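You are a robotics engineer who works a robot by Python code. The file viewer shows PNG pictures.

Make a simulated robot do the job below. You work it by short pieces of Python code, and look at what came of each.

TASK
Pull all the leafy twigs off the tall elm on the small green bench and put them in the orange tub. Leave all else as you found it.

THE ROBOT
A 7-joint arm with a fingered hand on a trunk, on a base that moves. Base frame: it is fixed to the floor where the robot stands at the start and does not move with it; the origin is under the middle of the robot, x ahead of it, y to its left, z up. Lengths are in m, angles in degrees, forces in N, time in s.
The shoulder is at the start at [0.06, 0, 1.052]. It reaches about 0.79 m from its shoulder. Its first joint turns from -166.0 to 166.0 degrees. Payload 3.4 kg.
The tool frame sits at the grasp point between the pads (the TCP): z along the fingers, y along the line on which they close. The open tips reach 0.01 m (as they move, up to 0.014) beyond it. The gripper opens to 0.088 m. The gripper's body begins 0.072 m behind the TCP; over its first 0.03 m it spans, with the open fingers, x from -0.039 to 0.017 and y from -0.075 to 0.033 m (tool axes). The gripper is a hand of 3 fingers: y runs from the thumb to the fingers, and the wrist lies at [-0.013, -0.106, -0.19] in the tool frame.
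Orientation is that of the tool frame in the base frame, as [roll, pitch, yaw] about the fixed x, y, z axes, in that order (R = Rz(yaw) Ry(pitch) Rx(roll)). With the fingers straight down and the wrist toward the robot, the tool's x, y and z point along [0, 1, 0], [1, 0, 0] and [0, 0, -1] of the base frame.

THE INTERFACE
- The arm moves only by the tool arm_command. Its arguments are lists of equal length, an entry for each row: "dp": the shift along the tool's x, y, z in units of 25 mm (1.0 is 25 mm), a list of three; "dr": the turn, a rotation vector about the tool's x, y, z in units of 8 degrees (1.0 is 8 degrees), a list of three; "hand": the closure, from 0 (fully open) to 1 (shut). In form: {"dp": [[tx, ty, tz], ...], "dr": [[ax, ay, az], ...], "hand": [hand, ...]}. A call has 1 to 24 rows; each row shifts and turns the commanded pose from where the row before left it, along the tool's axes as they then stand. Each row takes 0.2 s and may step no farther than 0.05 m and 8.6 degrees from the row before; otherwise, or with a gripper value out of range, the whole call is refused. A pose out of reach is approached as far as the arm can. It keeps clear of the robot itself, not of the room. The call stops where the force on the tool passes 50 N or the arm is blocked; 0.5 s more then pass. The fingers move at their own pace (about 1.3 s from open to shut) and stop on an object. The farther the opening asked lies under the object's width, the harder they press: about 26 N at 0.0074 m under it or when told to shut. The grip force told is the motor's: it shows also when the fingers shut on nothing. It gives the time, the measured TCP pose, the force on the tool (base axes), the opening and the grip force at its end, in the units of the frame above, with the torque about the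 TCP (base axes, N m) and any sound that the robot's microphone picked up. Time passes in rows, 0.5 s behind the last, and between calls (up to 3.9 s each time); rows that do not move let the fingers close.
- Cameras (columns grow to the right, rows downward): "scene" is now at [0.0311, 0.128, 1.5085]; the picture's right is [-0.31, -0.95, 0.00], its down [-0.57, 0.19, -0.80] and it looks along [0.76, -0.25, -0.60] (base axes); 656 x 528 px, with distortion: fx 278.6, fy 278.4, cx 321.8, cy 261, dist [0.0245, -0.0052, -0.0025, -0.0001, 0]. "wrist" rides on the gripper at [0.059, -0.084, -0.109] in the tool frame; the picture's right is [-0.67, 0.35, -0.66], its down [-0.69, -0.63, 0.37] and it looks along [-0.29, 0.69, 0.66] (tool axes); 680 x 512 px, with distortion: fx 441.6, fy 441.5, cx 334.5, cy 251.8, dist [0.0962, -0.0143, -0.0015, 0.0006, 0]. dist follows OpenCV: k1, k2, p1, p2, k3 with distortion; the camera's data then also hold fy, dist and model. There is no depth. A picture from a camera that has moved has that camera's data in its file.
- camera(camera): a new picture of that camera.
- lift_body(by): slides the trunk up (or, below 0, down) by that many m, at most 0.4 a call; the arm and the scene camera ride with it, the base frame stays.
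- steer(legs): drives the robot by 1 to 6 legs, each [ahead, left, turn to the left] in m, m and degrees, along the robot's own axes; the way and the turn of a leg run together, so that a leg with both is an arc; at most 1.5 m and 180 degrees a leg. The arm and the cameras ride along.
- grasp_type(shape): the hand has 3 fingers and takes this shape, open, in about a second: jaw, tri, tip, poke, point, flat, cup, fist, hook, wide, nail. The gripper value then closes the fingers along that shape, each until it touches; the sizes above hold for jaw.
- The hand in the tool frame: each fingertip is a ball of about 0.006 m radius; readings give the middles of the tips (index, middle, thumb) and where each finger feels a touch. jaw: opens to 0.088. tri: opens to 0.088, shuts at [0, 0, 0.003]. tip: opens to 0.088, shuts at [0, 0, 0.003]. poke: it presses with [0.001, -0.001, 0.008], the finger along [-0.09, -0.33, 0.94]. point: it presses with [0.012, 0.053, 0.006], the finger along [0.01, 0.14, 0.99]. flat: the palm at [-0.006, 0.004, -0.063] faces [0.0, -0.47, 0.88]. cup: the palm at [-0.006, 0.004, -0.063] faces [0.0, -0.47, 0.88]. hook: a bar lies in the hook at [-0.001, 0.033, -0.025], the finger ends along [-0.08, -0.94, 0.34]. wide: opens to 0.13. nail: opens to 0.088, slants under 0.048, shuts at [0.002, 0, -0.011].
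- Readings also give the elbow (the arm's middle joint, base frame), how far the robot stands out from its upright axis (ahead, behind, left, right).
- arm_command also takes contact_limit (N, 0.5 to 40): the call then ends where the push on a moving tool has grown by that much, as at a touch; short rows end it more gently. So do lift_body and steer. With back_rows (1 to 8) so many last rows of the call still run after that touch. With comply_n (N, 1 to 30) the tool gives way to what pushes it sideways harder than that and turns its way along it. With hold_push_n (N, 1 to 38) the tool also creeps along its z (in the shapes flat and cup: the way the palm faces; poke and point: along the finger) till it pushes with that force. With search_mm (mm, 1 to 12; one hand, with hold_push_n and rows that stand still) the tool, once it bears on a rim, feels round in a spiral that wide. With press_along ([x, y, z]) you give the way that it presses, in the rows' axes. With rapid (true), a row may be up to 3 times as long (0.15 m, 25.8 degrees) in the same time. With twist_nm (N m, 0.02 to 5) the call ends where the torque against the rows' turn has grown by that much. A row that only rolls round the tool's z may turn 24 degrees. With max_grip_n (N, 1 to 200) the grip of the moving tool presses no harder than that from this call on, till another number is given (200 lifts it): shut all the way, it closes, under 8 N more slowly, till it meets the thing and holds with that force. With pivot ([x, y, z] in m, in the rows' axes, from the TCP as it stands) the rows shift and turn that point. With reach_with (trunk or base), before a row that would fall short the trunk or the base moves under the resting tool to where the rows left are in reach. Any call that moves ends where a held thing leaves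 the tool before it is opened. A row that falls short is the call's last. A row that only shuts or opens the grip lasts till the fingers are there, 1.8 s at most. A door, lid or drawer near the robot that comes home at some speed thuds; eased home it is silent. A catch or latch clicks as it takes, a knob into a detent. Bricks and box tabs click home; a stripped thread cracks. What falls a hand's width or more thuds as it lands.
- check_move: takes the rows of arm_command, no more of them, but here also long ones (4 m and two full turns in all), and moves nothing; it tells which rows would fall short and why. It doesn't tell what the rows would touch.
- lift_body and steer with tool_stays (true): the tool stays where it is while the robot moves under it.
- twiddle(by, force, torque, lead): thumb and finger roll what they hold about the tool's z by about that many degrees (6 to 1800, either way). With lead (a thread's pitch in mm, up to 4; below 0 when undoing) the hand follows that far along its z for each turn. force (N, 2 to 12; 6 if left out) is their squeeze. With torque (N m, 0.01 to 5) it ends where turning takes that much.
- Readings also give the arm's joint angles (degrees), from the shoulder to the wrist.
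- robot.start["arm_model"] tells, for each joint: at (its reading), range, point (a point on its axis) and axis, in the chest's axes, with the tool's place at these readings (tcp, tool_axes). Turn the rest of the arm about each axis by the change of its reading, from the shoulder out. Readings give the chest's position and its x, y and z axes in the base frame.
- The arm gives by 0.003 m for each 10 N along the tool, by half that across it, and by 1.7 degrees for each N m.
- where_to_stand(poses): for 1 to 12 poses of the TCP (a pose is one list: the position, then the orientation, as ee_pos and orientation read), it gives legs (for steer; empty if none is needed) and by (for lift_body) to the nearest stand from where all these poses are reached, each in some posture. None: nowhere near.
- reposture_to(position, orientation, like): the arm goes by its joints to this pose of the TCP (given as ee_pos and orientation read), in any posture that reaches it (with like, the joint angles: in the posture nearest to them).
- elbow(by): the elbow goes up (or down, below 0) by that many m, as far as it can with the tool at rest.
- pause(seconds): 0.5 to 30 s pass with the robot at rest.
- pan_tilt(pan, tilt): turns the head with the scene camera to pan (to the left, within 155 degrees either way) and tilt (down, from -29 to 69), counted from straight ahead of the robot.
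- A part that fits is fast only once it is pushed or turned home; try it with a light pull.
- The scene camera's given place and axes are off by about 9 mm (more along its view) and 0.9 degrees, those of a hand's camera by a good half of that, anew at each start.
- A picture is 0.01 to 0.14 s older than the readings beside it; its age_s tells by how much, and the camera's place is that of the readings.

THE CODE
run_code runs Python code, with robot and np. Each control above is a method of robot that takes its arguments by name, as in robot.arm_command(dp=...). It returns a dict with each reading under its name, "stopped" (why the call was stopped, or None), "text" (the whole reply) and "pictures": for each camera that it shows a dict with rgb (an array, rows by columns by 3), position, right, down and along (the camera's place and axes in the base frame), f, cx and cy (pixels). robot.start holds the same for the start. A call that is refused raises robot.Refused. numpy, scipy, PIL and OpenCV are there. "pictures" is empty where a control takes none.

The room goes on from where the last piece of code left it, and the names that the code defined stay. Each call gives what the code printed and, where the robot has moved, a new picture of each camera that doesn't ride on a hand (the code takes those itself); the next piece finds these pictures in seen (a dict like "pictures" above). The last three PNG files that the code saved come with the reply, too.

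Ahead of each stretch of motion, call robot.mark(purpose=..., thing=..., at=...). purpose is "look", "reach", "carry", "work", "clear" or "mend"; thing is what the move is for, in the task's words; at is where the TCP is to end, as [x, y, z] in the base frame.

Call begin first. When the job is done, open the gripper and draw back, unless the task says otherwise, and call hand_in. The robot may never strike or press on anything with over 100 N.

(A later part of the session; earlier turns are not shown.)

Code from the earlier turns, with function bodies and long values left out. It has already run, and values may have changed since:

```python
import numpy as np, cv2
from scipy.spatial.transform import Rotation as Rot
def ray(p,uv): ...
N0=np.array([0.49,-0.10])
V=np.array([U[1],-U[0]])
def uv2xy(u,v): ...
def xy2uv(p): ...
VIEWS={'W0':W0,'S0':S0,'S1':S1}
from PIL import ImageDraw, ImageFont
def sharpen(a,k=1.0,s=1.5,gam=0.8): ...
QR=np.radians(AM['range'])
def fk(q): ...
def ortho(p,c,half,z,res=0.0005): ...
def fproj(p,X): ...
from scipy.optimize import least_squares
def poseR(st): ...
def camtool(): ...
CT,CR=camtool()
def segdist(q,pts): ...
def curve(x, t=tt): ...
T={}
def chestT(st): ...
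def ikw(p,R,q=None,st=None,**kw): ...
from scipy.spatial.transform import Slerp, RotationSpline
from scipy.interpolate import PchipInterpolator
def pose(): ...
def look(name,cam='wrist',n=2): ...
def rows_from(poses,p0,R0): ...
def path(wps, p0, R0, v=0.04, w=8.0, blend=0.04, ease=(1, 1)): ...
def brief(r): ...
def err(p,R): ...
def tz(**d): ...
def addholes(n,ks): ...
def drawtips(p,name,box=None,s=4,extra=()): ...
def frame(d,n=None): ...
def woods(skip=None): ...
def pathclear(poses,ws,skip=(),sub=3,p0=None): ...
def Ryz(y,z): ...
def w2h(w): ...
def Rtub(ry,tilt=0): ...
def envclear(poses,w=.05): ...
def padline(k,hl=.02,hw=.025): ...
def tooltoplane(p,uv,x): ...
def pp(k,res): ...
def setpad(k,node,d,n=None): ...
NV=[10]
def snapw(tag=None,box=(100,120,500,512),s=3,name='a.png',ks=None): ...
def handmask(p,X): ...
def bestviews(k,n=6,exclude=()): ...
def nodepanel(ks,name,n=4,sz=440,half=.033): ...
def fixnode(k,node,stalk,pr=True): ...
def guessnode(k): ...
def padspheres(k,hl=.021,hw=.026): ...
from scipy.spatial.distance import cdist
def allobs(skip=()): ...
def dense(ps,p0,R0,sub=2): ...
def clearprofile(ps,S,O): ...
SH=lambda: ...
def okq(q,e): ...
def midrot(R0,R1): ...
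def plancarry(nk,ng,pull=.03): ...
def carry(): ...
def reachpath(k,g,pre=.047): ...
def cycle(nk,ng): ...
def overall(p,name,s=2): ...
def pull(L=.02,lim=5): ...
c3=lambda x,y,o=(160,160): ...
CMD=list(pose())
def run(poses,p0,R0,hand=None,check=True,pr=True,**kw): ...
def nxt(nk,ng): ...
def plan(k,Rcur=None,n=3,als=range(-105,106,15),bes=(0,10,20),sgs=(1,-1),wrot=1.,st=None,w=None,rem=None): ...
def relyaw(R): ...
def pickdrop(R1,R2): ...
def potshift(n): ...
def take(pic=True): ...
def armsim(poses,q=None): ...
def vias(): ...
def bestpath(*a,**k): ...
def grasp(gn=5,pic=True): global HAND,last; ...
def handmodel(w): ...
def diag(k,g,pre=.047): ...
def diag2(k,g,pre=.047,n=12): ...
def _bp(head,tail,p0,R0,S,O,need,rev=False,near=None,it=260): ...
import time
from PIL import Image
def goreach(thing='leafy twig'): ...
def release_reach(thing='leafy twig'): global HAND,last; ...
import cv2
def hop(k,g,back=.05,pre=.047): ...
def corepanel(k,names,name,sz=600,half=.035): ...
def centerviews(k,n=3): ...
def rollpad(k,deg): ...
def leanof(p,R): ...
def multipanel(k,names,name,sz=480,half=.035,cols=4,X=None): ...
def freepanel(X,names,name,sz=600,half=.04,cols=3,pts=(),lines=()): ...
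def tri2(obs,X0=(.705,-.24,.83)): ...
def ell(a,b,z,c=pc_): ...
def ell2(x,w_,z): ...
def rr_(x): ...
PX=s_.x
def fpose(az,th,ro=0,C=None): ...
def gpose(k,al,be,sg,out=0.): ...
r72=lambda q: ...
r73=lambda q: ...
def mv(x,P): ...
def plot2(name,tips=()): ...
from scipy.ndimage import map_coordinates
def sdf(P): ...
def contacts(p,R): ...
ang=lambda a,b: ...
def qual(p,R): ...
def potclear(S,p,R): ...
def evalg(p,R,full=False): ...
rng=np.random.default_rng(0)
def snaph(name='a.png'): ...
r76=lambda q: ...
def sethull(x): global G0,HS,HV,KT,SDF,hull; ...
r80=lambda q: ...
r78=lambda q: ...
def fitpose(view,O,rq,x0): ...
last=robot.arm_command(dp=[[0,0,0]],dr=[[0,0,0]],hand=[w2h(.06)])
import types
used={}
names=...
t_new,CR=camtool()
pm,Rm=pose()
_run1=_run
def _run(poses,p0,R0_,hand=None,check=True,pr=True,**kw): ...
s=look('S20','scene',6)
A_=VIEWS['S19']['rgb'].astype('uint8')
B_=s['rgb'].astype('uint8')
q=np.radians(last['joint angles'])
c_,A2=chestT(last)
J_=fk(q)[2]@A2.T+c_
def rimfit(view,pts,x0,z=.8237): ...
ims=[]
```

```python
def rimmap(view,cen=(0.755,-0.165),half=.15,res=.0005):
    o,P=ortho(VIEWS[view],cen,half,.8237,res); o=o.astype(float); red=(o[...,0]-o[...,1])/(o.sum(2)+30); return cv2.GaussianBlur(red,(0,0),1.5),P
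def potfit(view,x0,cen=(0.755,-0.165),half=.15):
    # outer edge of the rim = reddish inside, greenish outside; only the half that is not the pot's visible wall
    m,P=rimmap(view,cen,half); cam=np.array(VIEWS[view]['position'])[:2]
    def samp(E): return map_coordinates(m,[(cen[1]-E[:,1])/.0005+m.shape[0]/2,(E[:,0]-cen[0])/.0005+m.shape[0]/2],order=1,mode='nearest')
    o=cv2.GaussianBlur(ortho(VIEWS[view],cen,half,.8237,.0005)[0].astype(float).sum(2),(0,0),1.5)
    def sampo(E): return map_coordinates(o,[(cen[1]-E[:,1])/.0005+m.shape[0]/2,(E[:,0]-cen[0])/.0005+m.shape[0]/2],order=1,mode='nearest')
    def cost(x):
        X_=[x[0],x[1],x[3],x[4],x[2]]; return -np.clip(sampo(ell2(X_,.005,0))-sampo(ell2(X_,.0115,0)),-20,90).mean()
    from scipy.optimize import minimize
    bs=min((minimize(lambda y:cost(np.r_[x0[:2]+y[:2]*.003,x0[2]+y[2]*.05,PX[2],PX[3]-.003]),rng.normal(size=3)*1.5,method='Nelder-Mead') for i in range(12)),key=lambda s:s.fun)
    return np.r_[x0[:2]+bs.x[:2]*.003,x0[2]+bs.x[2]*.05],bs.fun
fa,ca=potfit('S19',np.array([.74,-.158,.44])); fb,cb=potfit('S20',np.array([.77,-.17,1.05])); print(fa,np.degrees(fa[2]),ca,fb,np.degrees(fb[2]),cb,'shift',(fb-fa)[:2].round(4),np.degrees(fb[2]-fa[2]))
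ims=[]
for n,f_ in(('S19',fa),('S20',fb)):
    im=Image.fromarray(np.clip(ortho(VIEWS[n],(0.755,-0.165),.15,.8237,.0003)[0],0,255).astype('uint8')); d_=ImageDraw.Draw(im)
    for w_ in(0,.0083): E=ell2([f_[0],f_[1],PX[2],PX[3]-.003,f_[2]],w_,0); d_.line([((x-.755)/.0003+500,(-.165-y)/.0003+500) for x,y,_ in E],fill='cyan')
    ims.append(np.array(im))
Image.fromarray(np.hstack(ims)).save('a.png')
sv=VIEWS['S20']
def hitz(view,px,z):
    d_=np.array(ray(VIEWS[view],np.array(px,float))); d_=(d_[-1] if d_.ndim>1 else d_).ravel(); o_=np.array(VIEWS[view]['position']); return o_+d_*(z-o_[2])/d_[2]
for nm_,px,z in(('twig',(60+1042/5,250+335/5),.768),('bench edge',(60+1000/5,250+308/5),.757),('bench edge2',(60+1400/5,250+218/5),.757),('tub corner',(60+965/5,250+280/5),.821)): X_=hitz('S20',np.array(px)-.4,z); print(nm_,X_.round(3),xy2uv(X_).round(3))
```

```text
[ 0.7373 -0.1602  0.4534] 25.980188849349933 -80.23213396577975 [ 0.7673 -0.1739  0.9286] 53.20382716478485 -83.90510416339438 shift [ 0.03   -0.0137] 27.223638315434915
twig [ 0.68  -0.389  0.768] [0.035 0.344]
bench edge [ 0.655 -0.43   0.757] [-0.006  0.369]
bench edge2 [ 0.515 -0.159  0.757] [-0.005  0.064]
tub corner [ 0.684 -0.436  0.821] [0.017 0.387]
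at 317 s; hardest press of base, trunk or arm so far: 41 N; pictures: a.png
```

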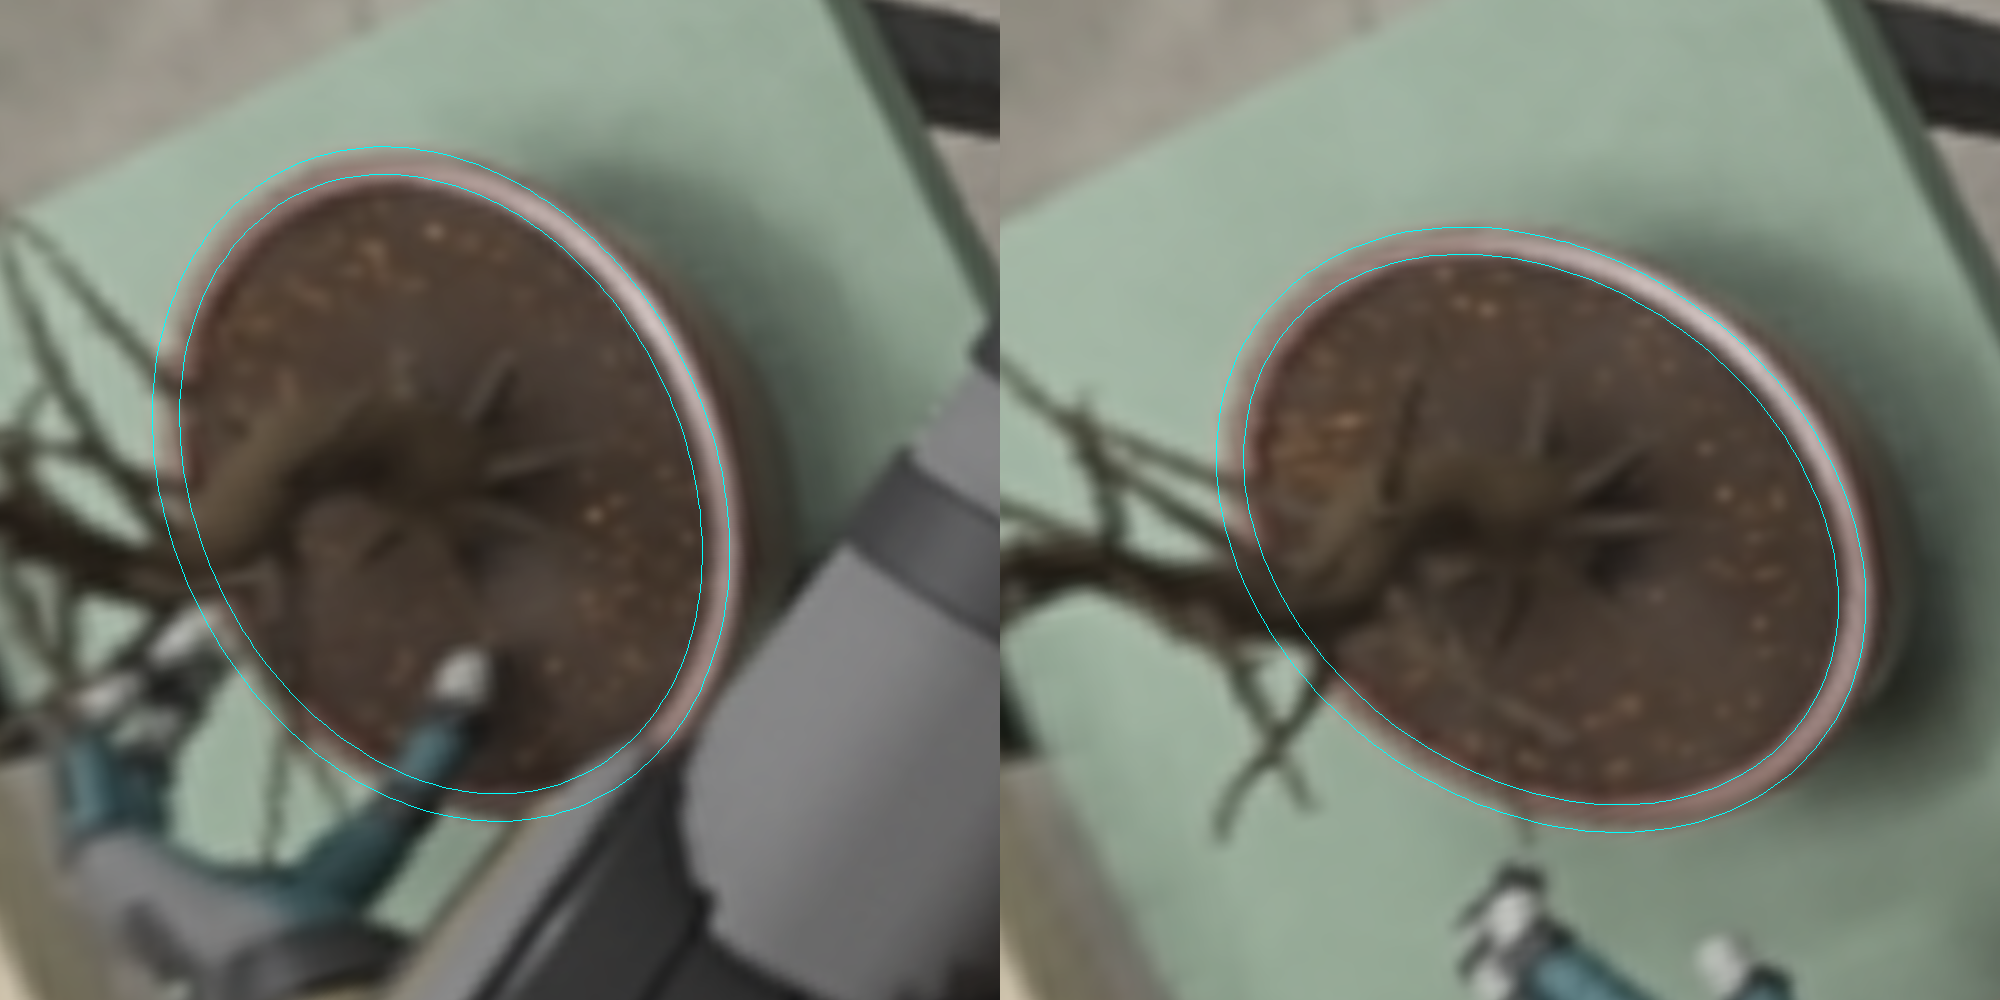

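```python
PC0=np.array([.7375,-.158]); PA0=np.radians(25.7)
POT=[np.array([.030,-.0137]),np.radians(28.5)]
_woods0=woods
def potT(P,pot=None):
    pot=pot or POT; P=np.array(P,float); c_,s_=np.cos(pot[1]),np.sin(pot[1]); d=P[:,:2]-PC0; P[:,0]=PC0[0]+pot[0][0]+c_*d[:,0]-s_*d[:,1]; P[:,1]=PC0[1]+pot[0][1]+s_*d[:,0]+c_*d[:,1]; return P
def woods(skip=None): return potT(_woods0())
def potoverlay(view,name,box,s,pot=None):
    p=VIEWS[view]; im=Image.fromarray(sharpen(p['rgb'],.8,gam=.75).astype('uint8')).crop(box).resize(((box[2]-box[0])*s,(box[3]-box[1])*s),Image.BICUBIC); d=ImageDraw.Draw(im)
    for j in T:
        Lh=np.linalg.norm(T[j][3:6]-T[j][:3]); C=potT(curve(T[j],np.linspace(0,1-.027/Lh,20)),pot)
        if ((C-p['position'])@p['along']).min()>.02: d.line([tuple(a) for a in (fproj(p,C)-box[:2]+.5)*s],fill='red')
    E=potT(ell2([*PC0,PX[2],PX[3]-.002,PA0],0,.8237),pot); E=E[(E-p['position'])@p['along']>.02]
    for a in (fproj(p,E)-box[:2]+.5)*s: d.ellipse([a[0]-1,a[1]-1,a[0]+1,a[1]+1],fill='cyan')
    if name: im.save(name)
    return im
Image.fromarray(np.hstack([np.array(potoverlay('S19',None,(285,265,375,380),10,[np.zeros(2),0.])),np.array(potoverlay('S20',None,(285,265,375,380),10))])).save('a.png')
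potoverlay('W82','b.png',(100,30,600,512),3);
def pushsim(wp,c,mu,pot,a=.1063,b=.0816,r=.006):
    cen=PC0+pot[0]; th=PA0+pot[1]-np.pi/2; ph=np.linspace(-np.pi,np.pi,1441)   # th: direction of the near end
    for f0,f1 in zip(wp[:-1],wp[1:]):
        e1=np.array([np.cos(th),np.sin(th)]); e2=np.array([-e1[1],e1[0]]); E=cen+np.outer(a*np.cos(ph),e1)+np.outer(b*np.sin(ph),e2); i=np.linalg.norm(E-f1,axis=1).argmin()
        n=-(np.cos(ph[i])/a*e1+np.sin(ph[i])/b*e2); n/=np.linalg.norm(n); pen=r-(E[i]-f1)@n
        if pen<=0: continue
        t=np.array([-n[1],n[0]]); rr=E[i]-cen; rp=np.array([-rr[1],rr[0]]); M=np.eye(2)+np.outer(rp,rp)/c**2
        F=np.linalg.solve(M,f1-f0); g=np.clip(np.arctan2(F@t,F@n),-np.arctan(mu),np.arctan(mu)); F=n*np.cos(g)+t*np.sin(g); F*=pen/((M@F)@n)
        cen=cen+F; th+=(rp@F)/c**2
    return cen-PC0,th+np.pi/2-PA0
def pushpath(phi,frac=1.,pot=None,a=.1063,b=.0816,r=.006,goal=(0,0,0)):
    pot=pot or POT; out=[]; nl=np.array([np.cos(phi)/a,np.sin(phi)/b]); nl/=np.linalg.norm(nl); loc=np.array([a*np.cos(phi),b*np.sin(phi)])+r*nl
    for s in np.linspace(0,frac,80):
        th=PA0+pot[1]*(1-s)+goal[2]*s-np.pi/2; e1=np.array([np.cos(th),np.sin(th)]); e2=np.array([-e1[1],e1[0]]); out.append(PC0+pot[0]*(1-s)+np.array(goal[:2])*s+loc[0]*e1+loc[1]*e2)
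    return np.array(out)
for phi in(5,15,25,35):
    wp=pushpath(np.radians(phi)); print('phi',phi,wp[0].round(3),wp[-1].round(3))
    for c in(.045,.06,.075): print('   c',c,[(mu,(pushsim(wp,c,mu,POT)[0]*1e3).round().tolist(),round(np.degrees(pushsim(wp,c,mu,POT)[1]))) for mu in(.3,.5,.8,1.1)])
```

```text
phi 5 [ 0.863 -0.231] [ 0.793 -0.255]
   c 0.045 [(0.3, [2.0, 1.0], -2), (0.5, [2.0, 1.0], -3), (0.8, [2.0, 1.0], -3), (1.1, [2.0, 1.0], -3)]
   c 0.06 [(0.3, [4.0, 1.0], 15), (0.5, [-4.0, -3.0], 1), (0.8, [-4.0, -3.0], 1), (1.1, [-4.0, -3.0], 1)]
   c 0.075 [(0.3, [7.0, -1.0], 21), (0.5, [-6.0, -3.0], 10), (0.8, [-10.0, -6.0], 5), (1.1, [-10.0, -6.0], 5)]
phi 15 [ 0.869 -0.216] [ 0.805 -0.246]
   c 0.045 [(0.3, [-2.0, -2.0], 0), (0.5, [-2.0, -2.0], 0), (0.8, [-2.0, -2.0], 0), (1.1, [-2.0, -2.0], 0)]
   c 0.06 [(0.3, [-6.0, -6.0], 3), (0.5, [-6.0, -6.0], 3), (0.8, [-6.0, -6.0], 3), (1.1, [-6.0, -6.0], 3)]
   c 0.075 [(0.3, [-8.0, -5.0], 13), (0.5, [-11.0, -10.0], 7), (0.8, [-11.0, -10.0], 7), (1.1, [-11.0, -10.0], 7)]
phi 25 [ 0.872 -0.201] [ 0.815 -0.233]
   c 0.045 [(0.3, [-4.0, -6.0], 2), (0.5, [-4.0, -6.0], 2), (0.8, [-4.0, -6.0], 2), (1.1, [-4.0, -6.0], 2)]
   c 0.06 [(0.3, [-8.0, -10.0], 6), (0.5, [-8.0, -10.0], 6), (0.8, [-8.0, -10.0], 6), (1.1, [-8.0, -10.0], 6)]
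   c 0.075 [(0.3, [-11.0, -15.0], 9), (0.5, [-11.0, -15.0], 9), (0.8, [-11.0, -15.0], 9), (1.1, [-11.0, -15.0], 9)]
phi 35 [ 0.871 -0.184] [ 0.823 -0.218]
   c 0.045 [(0.3, [-6.0, -10.0], 5), (0.5, [-6.0, -10.0], 5), (0.8, [-6.0, -10.0], 5), (1.1, [-6.0, -10.0], 5)]
   c 0.06 [(0.3, [-8.0, -15.0], 8), (0.5, [-8.0, -15.0], 8), (0.8, [-8.0, -15.0], 8), (1.1, [-8.0, -15.0], 8)]
   c 0.075 [(0.3, [-11.0, -20.0], 11), (0.5, [-11.0, -20.0], 11), (0.8, [-11.0, -20.0], 11), (1.1, [-11.0, -20.0], 11)]
at 317 s; hardest press of base, trunk or arm so far: 41 N; pictures: a.png, b.png
```

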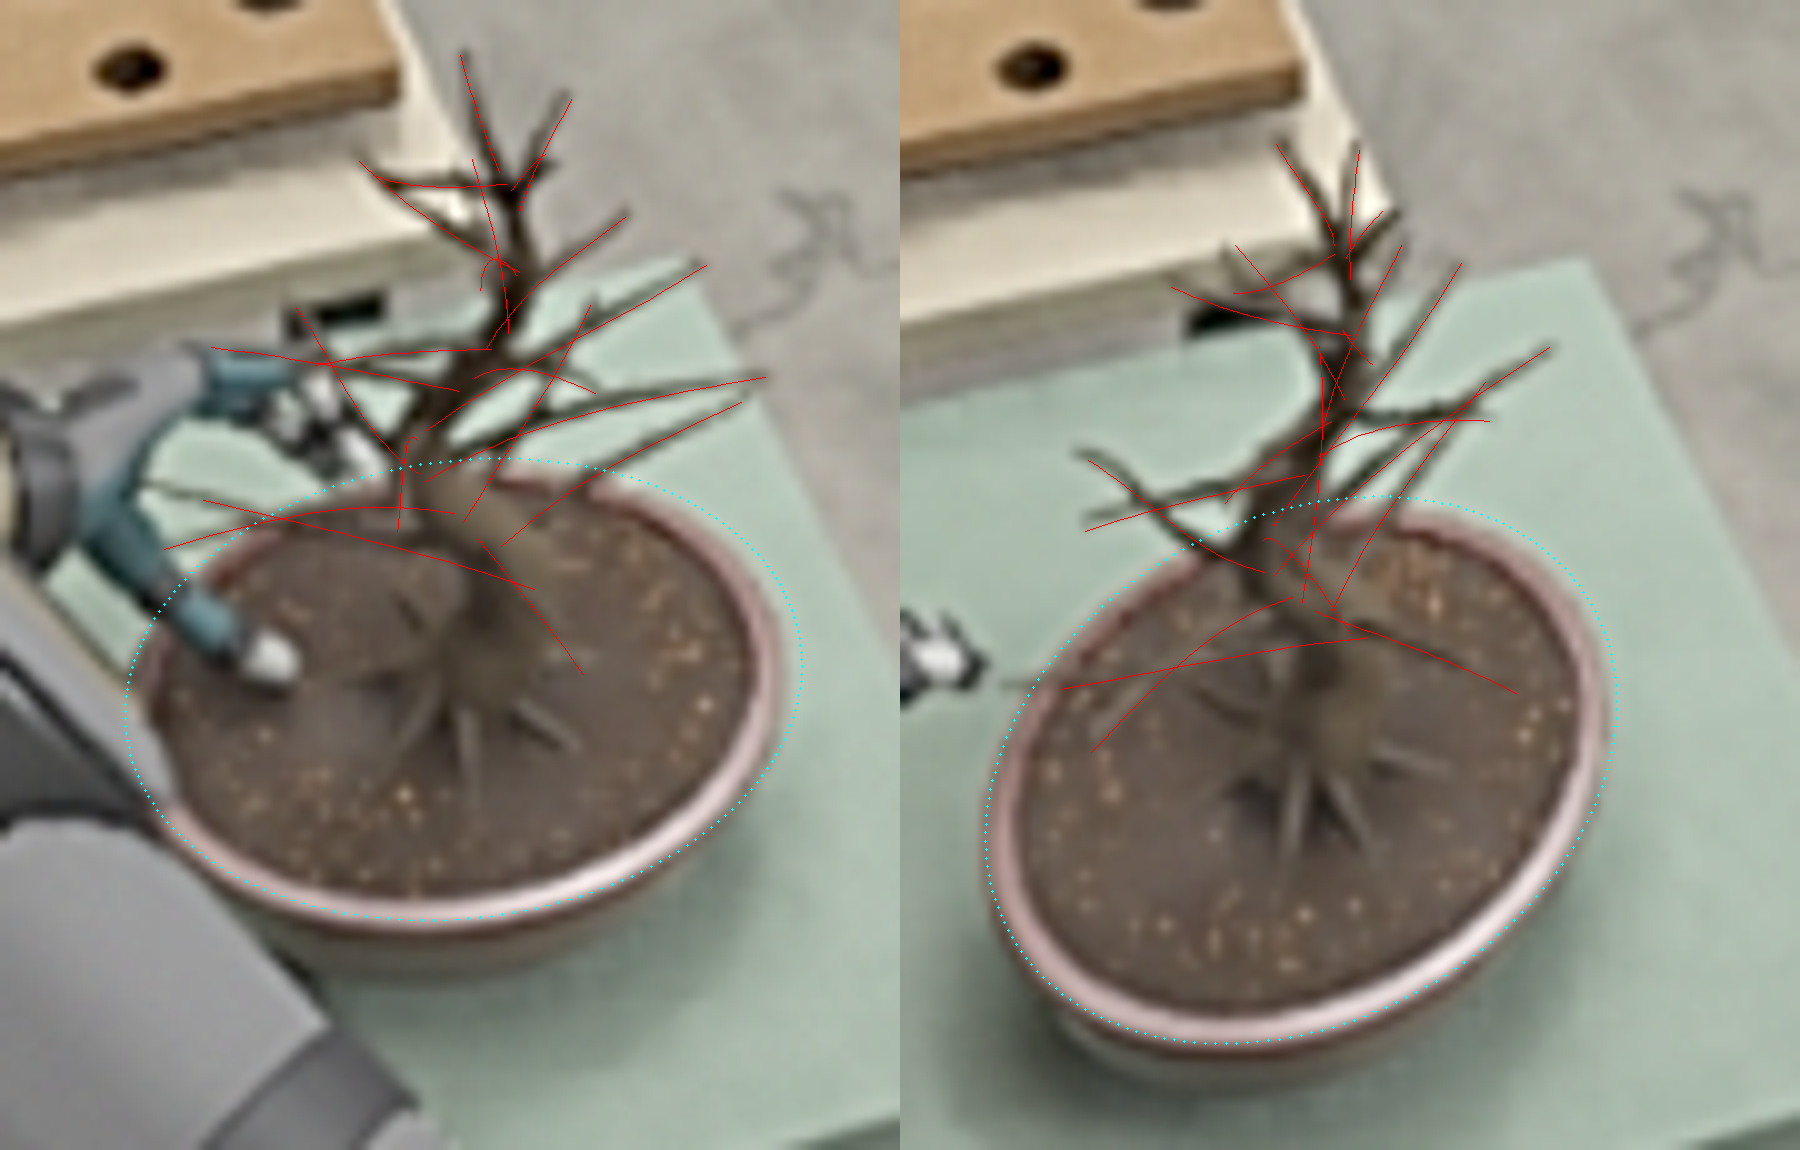

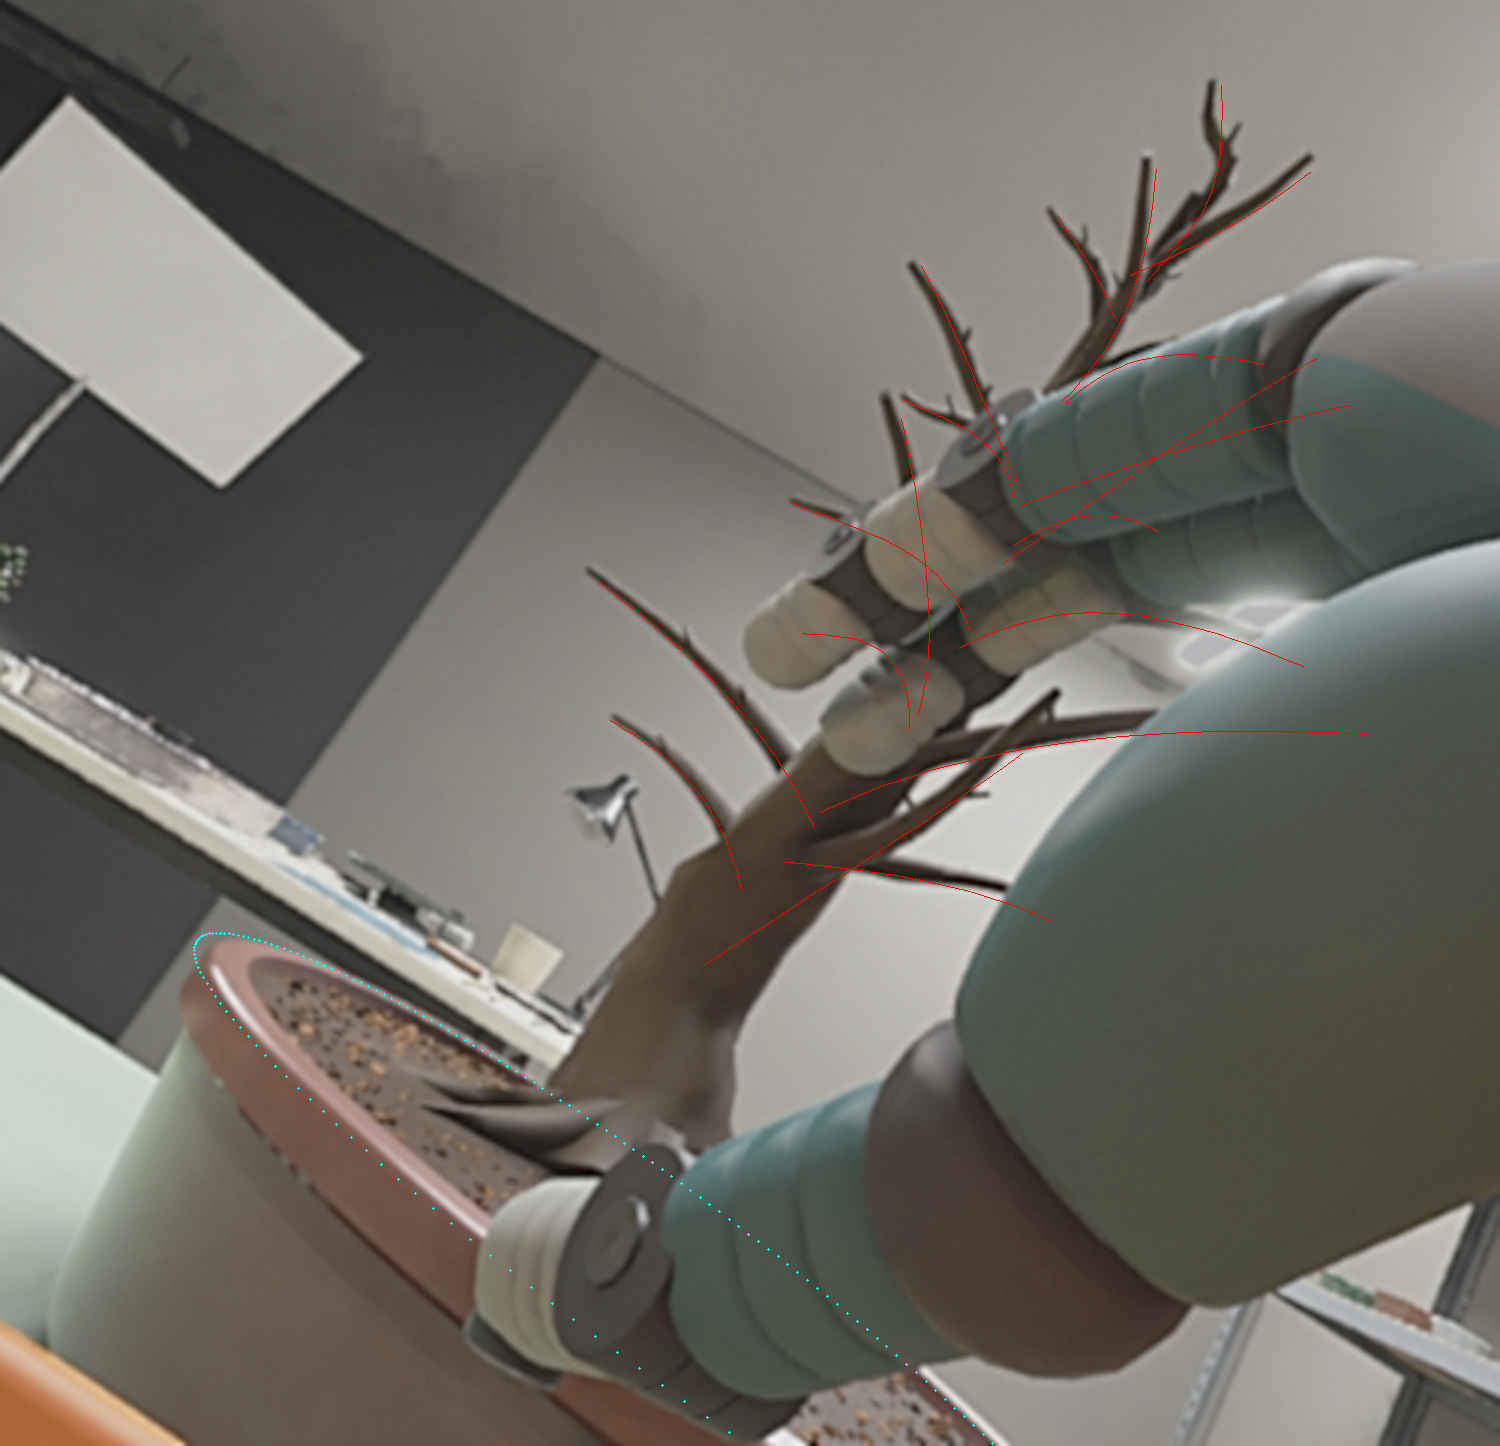

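```python
def _woods1():
    o=_woods0(); e=[np.c_[curve(T[j],np.linspace(.7,1-.012/np.linalg.norm(T[j][3:6]-T[j][:3]),8)),np.full(8,.002)] for j in('18','16','17')]
    return np.vstack([o]+e)
def woods(skip=None): return potT(_woods1())
UU=np.array([np.cos(np.radians(27.5)),np.sin(np.radians(27.5))])
def touv(X): return np.c_[(X[:,:2]-N0)@UU,(X[:,:2]-N0)@V,X[:,2]]
def potdist(X,pot=None):
    pot=pot or POT; th=PA0+pot[1]; c_,s_=np.cos(th),np.sin(th); d=X[:,:2]-PC0-pot[0]; a=d[:,0]*c_+d[:,1]*s_; b=-d[:,0]*s_+d[:,1]*c_
    k=np.sqrt((a/.0816)**2+(b/.1063)**2); ro=(k-1)*k/np.sqrt((a/.0816**2)**2+(b/.1063**2)**2); dz=X[:,2]-.824
    return np.where((ro>0)&(dz>0),np.hypot(ro,dz),np.maximum(ro,dz))
def tubdist(X):
    q=touv(X); du=np.abs(q[:,0]-.166)-.152; dv=np.abs(q[:,1]-.499)-.111; e=np.where((du>0)&(dv>0),np.hypot(du,dv),np.maximum(du,dv)); dz=q[:,2]-.821
    return np.where(dz>0,np.hypot(e,dz),np.abs(e))
HANDLE=np.array([[*uv2xy(u_,v_),.99] for u_,v_ in[(x_,.548) for x_ in np.linspace(.43,.6,18)]+[(.44,v_) for v_ in np.linspace(.55,.61,6)]])
def fullcheck(ps,pA,RA,w,q=None,show_=True,pot=None):
    dd=dense(ps,pA,RA); S=handmodel(w); WD_=potT(_woods1(),pot); q=np.radians(last['joint angles']) if q is None else q; c_,A=chestT(last); rows=[]
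    for p,R in dd:
        q,e=ikw(p,R,q,mid=0,it=25); J=fk(q)[2]@A.T+c_; X=S[:,:3]@R.T+p
        Lk=np.vstack([np.linspace(J[3],J[5],14),np.linspace(J[1],J[3],8)]); rad=np.r_[np.linspace(.07,.05,14),np.full(8,.07)]; X2=np.vstack([X,Lk]); r2=np.r_[S[:,3],rad]
        rows.append([(cdist(X2,WD_[:,:3])-r2[:,None]-WD_[None,:,3]).min(),(potdist(X2,pot)-r2).min(),(tubdist(X2)-r2).min(),(X2[:,2]-r2-.757).min(),(.60-touv(X2)[:,1]-r2).min(),(cdist(X2,HANDLE).min(1)-r2-.01).min(),e,*np.degrees(q),*touv(J[3:4])[0]])
    a=np.array(rows)
    if show_:
        print('rows',len(ps),'min mm wood/pot/tub/bench/wall/handle',(a[:,:6].min(0)*1e3).round(),'ikerr %.4f'%a[:,6].max())
        for r in a[::max(1,len(a)//8)].tolist()+[a[-1]]: r=np.array(r); print('  ',(r[:6]*1e3).round().astype(int),r[7:14].round().astype(int),r[14:].round(2))
    return a,q
WPUSH=.036
def pushpose(xy,az,z=.806,pitch=28):
    a_=np.radians(az); p_=np.radians(pitch); zt=np.array([np.cos(a_)*np.cos(p_),np.sin(a_)*np.cos(p_),-np.sin(p_)]); R=Ryz([-np.cos(a_)*np.sin(p_),-np.sin(a_)*np.sin(p_),-np.cos(p_)],zt)
    return np.r_[xy,z]-R@np.array([-.002,WPUSH/2+.006,.003]),R
PHI=np.radians(12); wp=pushpath(PHI); th_=PA0+POT[1]-np.pi/2; nl=np.array([np.cos(PHI)/.1063,np.sin(PHI)/.0816]); AZ0=np.degrees(th_+np.arctan2(nl[1],nl[0]))+180; print(AZ0,wp[0],wp[-1])
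nout=-np.array([np.cos(np.radians(AZ0)),np.sin(np.radians(AZ0))])
pP,RP=pushpose(wp[0]+nout*.02,AZ0); pA,RA=pose(); print(pP,relyaw(RP),leanof(pP,RP),np.degrees(Rot.from_matrix(RA.T@RP).magnitude()),np.degrees(Rot.from_matrix(RA.T@RP).as_rotvec()))
ps=path([(pA+[.008,-.008,.045],RA,.03),(np.array([.90,-.27,.92]),None,.06),(pP+np.r_[nout*.02,.04],RP,.03),(pP,RP)],pA,RA,v=.035,w=8)
fullcheck(ps,pA,RA,.05);
```

```text
159.6772291529686 [ 0.8674 -0.2208] [ 0.8018 -0.2489]
[ 0.8788 -0.2229  0.8286] 128.8772291529686 (np.float64(43.22900017779794), np.float64(0.3250537887521541)) 164.49811676838567 [ 16.2196   0.4885 163.6958]
rows 26 min mm wood/pot/tub/bench/wall/handle [12. 23. -2. 31.  2. -9.] ikerr 0.1410
   [12 38 -2 61 36 -5] [-67  84 -36  79 -42  84 151] [0.51 0.46 1.1 ]
   [ 21  72  41 104  17  -9] [-69  77 -38  82 -38  87 154] [0.53 0.46 1.13]
   [ 20  84  70 131   4   3] [-68  76 -39  78 -27  92 169] [0.52 0.46 1.14]
   [ 18  93  85 142   3  -4] [-78  84 -61  79   4  91 171] [0.55 0.48 1.11]
   [ 34  88  94 142  15  -8] [-86  98 -82  85  36  95 171] [0.59 0.48 1.06]
   [ 54  79  83 123  42   2] [ -89  117 -102   95   67  106  171] [0.6  0.46 0.99]
   [ 43  67  67 101  71  10] [ -94  117 -100  108   80  102  171] [0.62 0.46 0.99]
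   [32 54 54 82 74 19] [-101  117  -93  120   90   92  171] [0.65 0.46 0.99]
   [42 34 43 52 52 34] [-104   97  -78  128   90   63  171] [0.67 0.48 1.07]
   [48 23 34 31 47 38] [-100   92  -73  126   90   54  171] [0.65 0.48 1.08]
at 317 s; hardest press of base, trunk or arm so far: 41 N; pictures: none, as the robot has not moved
```

```python
print(np.degrees(QR).round())
def swivel(q,p,R,dz,n=40):
    c_,A=chestT(last); el=lambda q:(fk(q)[2]@A.T+c_)[3]; z0=el(q)[2]; out=[q]
    for i in range(400):
        t,Rk,ps_,ax=fk(q); Jm=np.vstack([np.cross(ax,t-ps_).T,ax.T]); nv=np.linalg.svd(Jm)[2][-1]
        if (el(q+nv*1e-3)[2]-el(q)[2])*np.sign(dz)<0: nv=-nv
        q2,e=ikw(p,R,q+nv*.02,mid=0,it=10)
        if e>1e-3 or (el(q2)[2]-el(q)[2])*np.sign(dz)<2e-5: break
        q=q2; out.append(q)
        if abs(el(q)[2]-z0)>abs(dz): break
    return out
p1=pA+[0,0,.04]+np.r_[-V*.01,0]; q1,e=ikw(p1,RA,np.radians(last['joint angles']),mid=0,it=40); c_,A2=chestT(last)
for q in swivel(q1,p1,RA,.3)[::8]: print(np.degrees(q).round(),touv((fk(q)[2]@A2.T+c_)[3:6]).round(2).tolist())
qT,e=ikw(pP,RP,np.radians([-4,25,29,126,-53,50,-52]),mid=.0,it=60); print(np.degrees(qT).round(),e)
```

```text
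[[-164.  164.]
 [ -84.  118.]
 [-147.  147.]
 [   2.  147.]
 [-164.  164.]
 [-115.  115.]
 [-172.  172.]]
[-69.  78. -39.  87. -44.  81. 150.] [[0.52, 0.46, 1.13], [0.45, 0.5, 1.07], [0.31, 0.5, 0.91]]
[-65.  75. -34.  87. -49.  84. 153.] [[0.51, 0.46, 1.14], [0.44, 0.49, 1.07], [0.31, 0.5, 0.91]]
[-61.  73. -29.  87. -54.  87. 155.] [[0.5, 0.45, 1.15], [0.43, 0.48, 1.08], [0.31, 0.5, 0.91]]
[-57.  71. -24.  87. -59.  90. 157.] [[0.48, 0.44, 1.16], [0.42, 0.48, 1.09], [0.31, 0.5, 0.91]]
[-53.  69. -18.  87. -63.  93. 159.] [[0.47, 0.43, 1.16], [0.41, 0.47, 1.09], [0.31, 0.5, 0.91]]
[-48.  68. -13.  87. -68.  96. 161.] [[0.46, 0.42, 1.17], [0.4, 0.46, 1.09], [0.31, 0.5, 0.91]]
[-44.  67.  -7.  87. -72. 100. 162.] [[0.45, 0.4, 1.17], [0.39, 0.45, 1.1], [0.31, 0.5, 0.91]]
[-39.  67.  -1.  87. -76. 103. 163.] [[0.44, 0.39, 1.17], [0.38, 0.44, 1.1], [0.31, 0.5, 0.91]]
[ -9.  38.  19. 126. -75.  37. -36.] 3.954291397741045e-06
at 317 s; hardest press of base, trunk or arm so far: 41 N; pictures: none, as the robot has not moved
```

```python
def fkw(q):
    c_,A=chestT(last); t,R,_,_=fk(q); return A@t+c_,A@R
def jointposes(qs,n):
    from scipy.interpolate import CubicSpline
    L=np.r_[0,np.cumsum([np.linalg.norm(b-a) for a,b in zip(qs[:-1],qs[1:])])]; f_=PchipInterpolator(L,np.array(qs)); return [f_(s) for s in np.linspace(0,L[-1],n)]
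qA=np.radians(last['joint angles'])
pP2=pP+np.r_[nout*.025,.05]; qT2,e=ikw(pP2,RP,qT,mid=0,it=40); print(np.degrees(qT2).round())
for q in jointposes([q1,qT2],9):
    p,R=fkw(q); a,_=fullcheck([(p,R)],p,R,.05,q=q,show_=False); print(np.degrees(q).round().astype(int),p.round(3),R[:,2].round(2),(a[-1,:6]*1e3).round())
pj=[fkw(q) for q in jointposes([q1,qT2],7)]
off=pA-fkw(qA)[0]; print(off)
ps=path([(p1,RA,.02)]+[(p,R,.03) for p,R in pj[1:]]+[(pP,RP)],pA,RA,v=.035,w=8.3)
fullcheck(ps,pA,RA,.05);
```

```text
[ -8.  27.  26. 129. -63.  42. -44.]
[-69  78 -39  87 -44  81 150] [ 0.813 -0.276  0.907] [-0.73  0.48 -0.49] [20. 56. 32. 95. 47.  4.]
[-61  71 -31  92 -47  76 126] [ 0.822 -0.233  0.868] [-0.42  0.68 -0.6 ] [-8. 14. 26. 59. 73. 32.]
[-53  65 -23  98 -49  71 102] [ 0.844 -0.203  0.841] [-0.16  0.81 -0.56] [12.  2.  3. 38. 92. 56.]
[-46  59 -14 103 -51  66  78] [ 0.868 -0.187  0.829] [-0.03  0.9  -0.44] [ 27.  -9. -14.  45. 104.  74.]
[-38  53  -6 108 -54  61  53] [ 0.888 -0.181  0.829] [-0.06  0.94 -0.33] [ 48. -16.  40.  41. 112.  87.]
[-30  46   2 113 -56  56  29] [ 0.899 -0.184  0.835] [-0.22  0.93 -0.29] [ 56.  -1.  33.  38. 119.  89.]
[-23  40  10 119 -58  51   5] [ 0.903 -0.194  0.846] [-0.45  0.83 -0.33] [ 57.  19.  35.  46. 125.  89.]
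[-15  34  18 124 -61  47 -19] [ 0.903 -0.211  0.861] [-0.67  0.62 -0.4 ] [ 47.  35.  49.  61. 133.  95.]
[ -8  27  26 129 -63  42 -44] [ 0.902 -0.232  0.879] [-0.83  0.31 -0.47] [ 30.  54.  54.  81. 142. 106.]
[ 0.0022  0.0001 -0.0009]
rows 32 min mm wood/pot/tub/bench/wall/handle [ -8. -22. -20.  31.  39.  -3.] ikerr 0.0001
   [11 36 -2 61 39 -3] [-67  84 -37  80 -43  83 151] [0.51 0.46 1.1 ]
   [-4 25 36 75 65 20] [-65  73 -34  93 -46  76 135] [0.51 0.45 1.15]
   [ 4  4 11 45 85 46] [-58  67 -27  97 -47  71 108] [0.49 0.43 1.18]
   [ 23  -2 -19  45 100  68] [-50  60 -19 102 -49  65  81] [0.47 0.41 1.2 ]
   [ 46 -19  38  43 111  84] [-43  53 -11 108 -50  59  52] [0.46 0.38 1.23]
   [ 55   1  32  39 119  88] [-36  45  -4 114 -52  52  22] [0.46 0.35 1.26]
   [ 58  24  41  52 127  88] [-29  36   4 121 -54  46  -7] [0.47 0.32 1.29]
   [ 37  44  51  70 139  99] [-23  28  10 128 -58  39 -36] [0.49 0.3  1.32]
   [ 48  23  34  31 160 115] [-22  36   7 126 -67  31 -39] [0.46 0.3  1.29]
at 317 s; hardest press of base, trunk or arm so far: 41 N; pictures: none, as the robot has not moved
```

```python
WDn=woods(); SM=handmodel(.05)
def qclear(q):
    c_,A=chestT(last); t,R,J,_=fk(q); p=A@t+c_; R=A@R; J=J@A.T+c_; X=SM[:,:3]@R.T+p
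    Lk=np.vstack([np.linspace(J[3],J[5],10),np.linspace(J[1],J[3],5)]); X2=np.vstack([X,Lk]); r2=np.r_[SM[:,3],np.linspace(.07,.05,10),np.full(5,.07)]
    return np.array([(cdist(X2,WDn[:,:3])-r2[:,None]-WDn[None,:,3]).min(),(potdist(X2)-r2).min(),(tubdist(X2)-r2).min(),(X2[:,2]-r2-.757).min(),(.60-touv(X2)[:,1]-r2).min(),(cdist(X2,HANDLE).min(1)-r2-.01).min()]),p
qE,e=ikw(pP,RP,qT2,mid=0,it=40); c0=qclear(qA)[0]
def jcost(Q):
    qs=jointposes([qA]+list(Q)+[qE],36); C=[qclear(q) for q in qs]; P=np.array([c[1] for c in C]); C=np.array([c[0] for c in C]); s=np.linspace(0,1,36)[:,None]
    need=np.minimum(.032,np.minimum(c0-.0005+s*.25,.02+(1-s)*.15))
    return np.linalg.norm(np.diff(P,axis=0),axis=1).sum()+.08*np.linalg.norm(np.diff(qs,axis=0),axis=1).sum()+30*np.maximum(need-C,0).max()+3*np.maximum(need-C,0).sum()
Q=np.array([qA+(qE-qA)*f for f in(.15,.5,.85)]); Q[:,1]-=np.radians([8,14,8]); J=jcost(Q); t0=time.time()
while time.time()-t0<45:
    Q2=Q+rng.normal(size=Q.shape)*rng.choice([.02,.06,.12])*(rng.random(Q.shape)<.4); J2=jcost(Q2)
    if J2<J: J,Q=J2,Q2
print(J,np.degrees(Q).round())
qs=jointposes([qA]+list(Q)+[qE],200); PJ=[fkw(q) for q in qs]; dR0=RA@PJ[0][1].T
PJ=[(p+off*(1-s),Rot.from_rotvec(Rot.from_matrix(dR0).as_rotvec()*(1-s)).as_matrix()@R) for (p,R),s in zip(PJ,np.linspace(0,1,200))]
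def resample(PJ,v=.035,w=8.2):
    P=np.array([a[0] for a in PJ]); RR=Rot.from_matrix([a[1] for a in PJ]); tau=np.r_[0,np.cumsum(np.maximum(np.linalg.norm(np.diff(P,axis=0),axis=1)/v,np.degrees((RR[:-1].inv()*RR[1:]).magnitude())/w)+1e-9)]
    n=int(np.ceil(tau[-1]+2)); wt=np.ones(n); wt[[0,-1]]=.35; wt[[1,-2]]=.75; tk=np.cumsum(wt)/wt.sum()*tau[-1]; sl=Slerp(tau,RR)
    return [(np.array([np.interp(t,tau,P[:,j]) for j in range(3)]),sl(min(t,tau[-1])).as_matrix()) for t in tk]
ps=resample(PJ); a_,_=fullcheck(ps,pA,RA,.05); print(np.array([p for p,R in ps])[::3].round(3)); print((a_[:10,:6]*1e3).round())
```

```text
0.526345745437755 [[-57.  67. -29.  83. -42.  70. 132.]
 [-35.  42.  -4. 108. -72.  47.  53.]
 [-25.  35.  13. 119. -64.  50.  -6.]]
rows 30 min mm wood/pot/tub/bench/wall/handle [15. 23. -3. 31. 33. -3.] ikerr 0.0002
   [15 35 -3 60 37 -3] [-66  84 -36  79 -42  83 150] [0.51 0.46 1.1 ]
   [38 56 35 82 37 38] [-60  69 -32  83 -41  71 134] [0.49 0.44 1.17]
   [52 49 40 84 61 79] [-54  59 -26  90 -44  60 110] [0.48 0.41 1.21]
   [67 49 55 94 80 96] [-51  52 -23  97 -52  50  89] [0.48 0.4  1.24]
   [ 51  47  56  93  93 100] [-49  47 -20 103 -60  43  68] [0.48 0.38 1.26]
   [ 40  42  43  84 100  92] [-46  42 -15 110 -63  41  43] [0.49 0.37 1.27]
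   [46 47 35 79 93 73] [-42  37  -7 115 -59  43  14] [0.49 0.35 1.29]
   [ 42  45  38  71 101  68] [-37  34   0 119 -56  44 -13] [0.49 0.34 1.3 ]
   [ 49  26  35  40 147 104] [-29  35   1 125 -62  32 -37] [0.47 0.32 1.3 ]
   [ 48  23  34  31 160 115] [-27  36   2 126 -64  29 -42] [0.47 0.31 1.29]
[[ 0.816 -0.287  0.867]
 [ 0.809 -0.304  0.866]
 [ 0.811 -0.305  0.86 ]
 [ 0.812 -0.304  0.862]
 [ 0.816 -0.3    0.865]
 [ 0.827 -0.291  0.867]
 [ 0.852 -0.276  0.87 ]
 [ 0.883 -0.266  0.875]
 [ 0.898 -0.244  0.872]
 [ 0.884 -0.228  0.843]]
[[15. 35. -3. 60. 37. -3.]
 [17. 36.  2. 64. 36. -2.]
 [20. 39. 13. 75. 35.  1.]
 [24. 41. 24. 77. 34.  5.]
 [28. 45. 35. 78. 33. 11.]
 [31. 49. 35. 79. 34. 19.]
 [35. 53. 35. 80. 35. 28.]
 [38. 56. 35. 82. 37. 38.]
 [39. 54. 35. 81. 40. 46.]
 [41. 51. 35. 81. 43. 53.]]
at 317 s; hardest press of base, trunk or arm so far: 41 N; pictures: none, as the robot has not moved
```

```python
CMD[:]=list(pose()); PSM=ps
robot.mark(purpose='mend',thing='lift the wrist off the tub and reach to the elm pot to set it back',at=pP.tolist())
r=run(PSM[:8],pA,RA,hand=w2h(WPUSH))
if r:
    print(err(*PSM[7]),r['stopped']); pB,RB=pose(); fullcheck(PSM[8:],pB,RB,WPUSH)
```

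```text
{'t': 319.6, 'ee_pos': [0.8101, -0.3052, 0.8624], 'orientation': [159.6, 22.6, -110.2], 'wrist_force': [-1.0, -0.3, 0.1], 'torque': [0.02, 0.01, 0.01], 'grip_width': 0.0366, 'grasp_force': 0.1, 'fingertips': [[0.0043, 0.0235, 0.0026], [-0.0091, 0.024, 0.0034], [-0.0002, -0.0249, 0.0037]], 'joint angles': [-53.1, 57.6, -26.2, 90.6, -44.7, 58.3, 106.6], 'elbow': [1.1051, -0.2408, 1.217], "joints allow a turn about the tool's z of": [70.0, -200.0], 'hardest press of base, trunk or arm so far': '41 N', 'stops so far': 1}
(array([-1.3, -0.7, -0.3]), array([0.1, 0. , 0.2])) None
rows 22 min mm wood/pot/tub/bench/wall/handle [41. 19. 34. 37. 67. 66.] ikerr 0.0002
   [56 48 47 89 67 86] [-53  57 -26  92 -46  57 104] [0.48 0.41 1.22]
   [65 48 56 95 80 96] [-51  52 -24  97 -52  50  88] [0.48 0.4  1.24]
   [ 55  46  60  95  90 100] [-50  49 -22 102 -58  45  74] [0.48 0.39 1.25]
   [45 47 51 92 97 99] [-48  45 -19 106 -62  41  58] [0.49 0.38 1.26]
   [41 41 43 87 99 90] [-46  41 -15 110 -62  41  39] [0.49 0.37 1.28]
   [50 46 37 84 94 75] [-43  37  -9 114 -59  42  18] [0.49 0.35 1.29]
   [48 52 36 82 94 66] [-40  35  -3 117 -56  44  -2] [0.49 0.34 1.3 ]
   [ 44  39  39  71 112  74] [-35  34   0 121 -57  42 -21] [0.49 0.33 1.3 ]
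   [ 52  23  35  46 147 104] [-29  35   1 125 -62  32 -37] [0.47 0.32 1.3 ]
   [ 48  19  34  37 160 115] [-27  36   1 126 -64  28 -42] [0.47 0.31 1.29]
at 320 s; hardest press of base, trunk or arm so far: 41 N; pictures: scene
```

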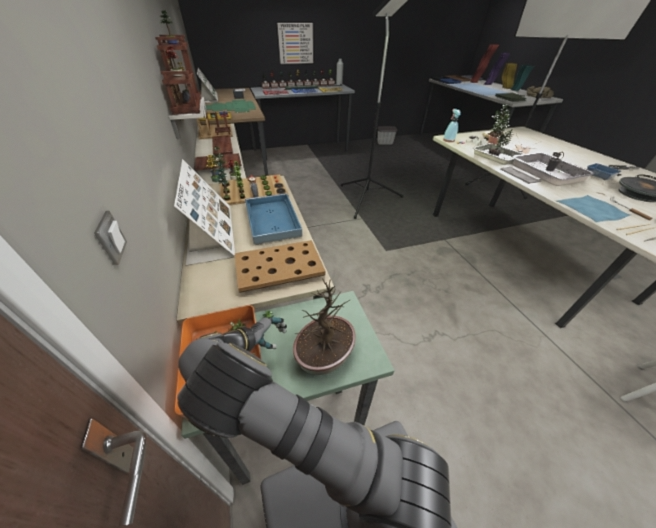

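```python
p=look('W83',n=3); NV[0]=84; Image.fromarray((np.clip(p['rgb']/255.,0,1)**.7*255).astype('uint8')).resize((1360,1024),Image.LANCZOS).save('b.png')
r=run(PSM[8:],pB,RB)
if r:
    print(err(*PSM[-1]),r['stopped']); p=look('W84',n=3); NV[0]=85; potoverlay('W84','a.png',(0,0,680,512),2); s=look('S21','scene',4)
```

```text
{'t': 324.5, 'ee_pos': [0.8766, -0.223, 0.8278], 'orientation': [-118.0, 0.0, 70.1], 'wrist_force': [0.0, 0.3, 0.0], 'torque': [0.0, -0.01, -0.02], 'grip_width': 0.0366, 'grasp_force': 0.0, 'fingertips': [[0.0043, 0.0235, 0.0026], [-0.0091, 0.024, 0.0034], [-0.0002, -0.0249, 0.0037]], 'joint angles': [-26.6, 35.8, 1.1, 125.4, -63.5, 28.2, -42.4], 'elbow': [1.051, -0.1624, 1.2919], "joints allow a turn about the tool's z of": [10.0, -170.0], 'hardest press of base, trunk or arm so far': '41 N', 'stops so far': 1}
(array([-1.6, -1. ,  1.8]), array([ 0. , -0.3, -0.3])) None
at 325 s; hardest press of base, trunk or arm so far: 41 N; pictures: scene, b.png, a.png
```

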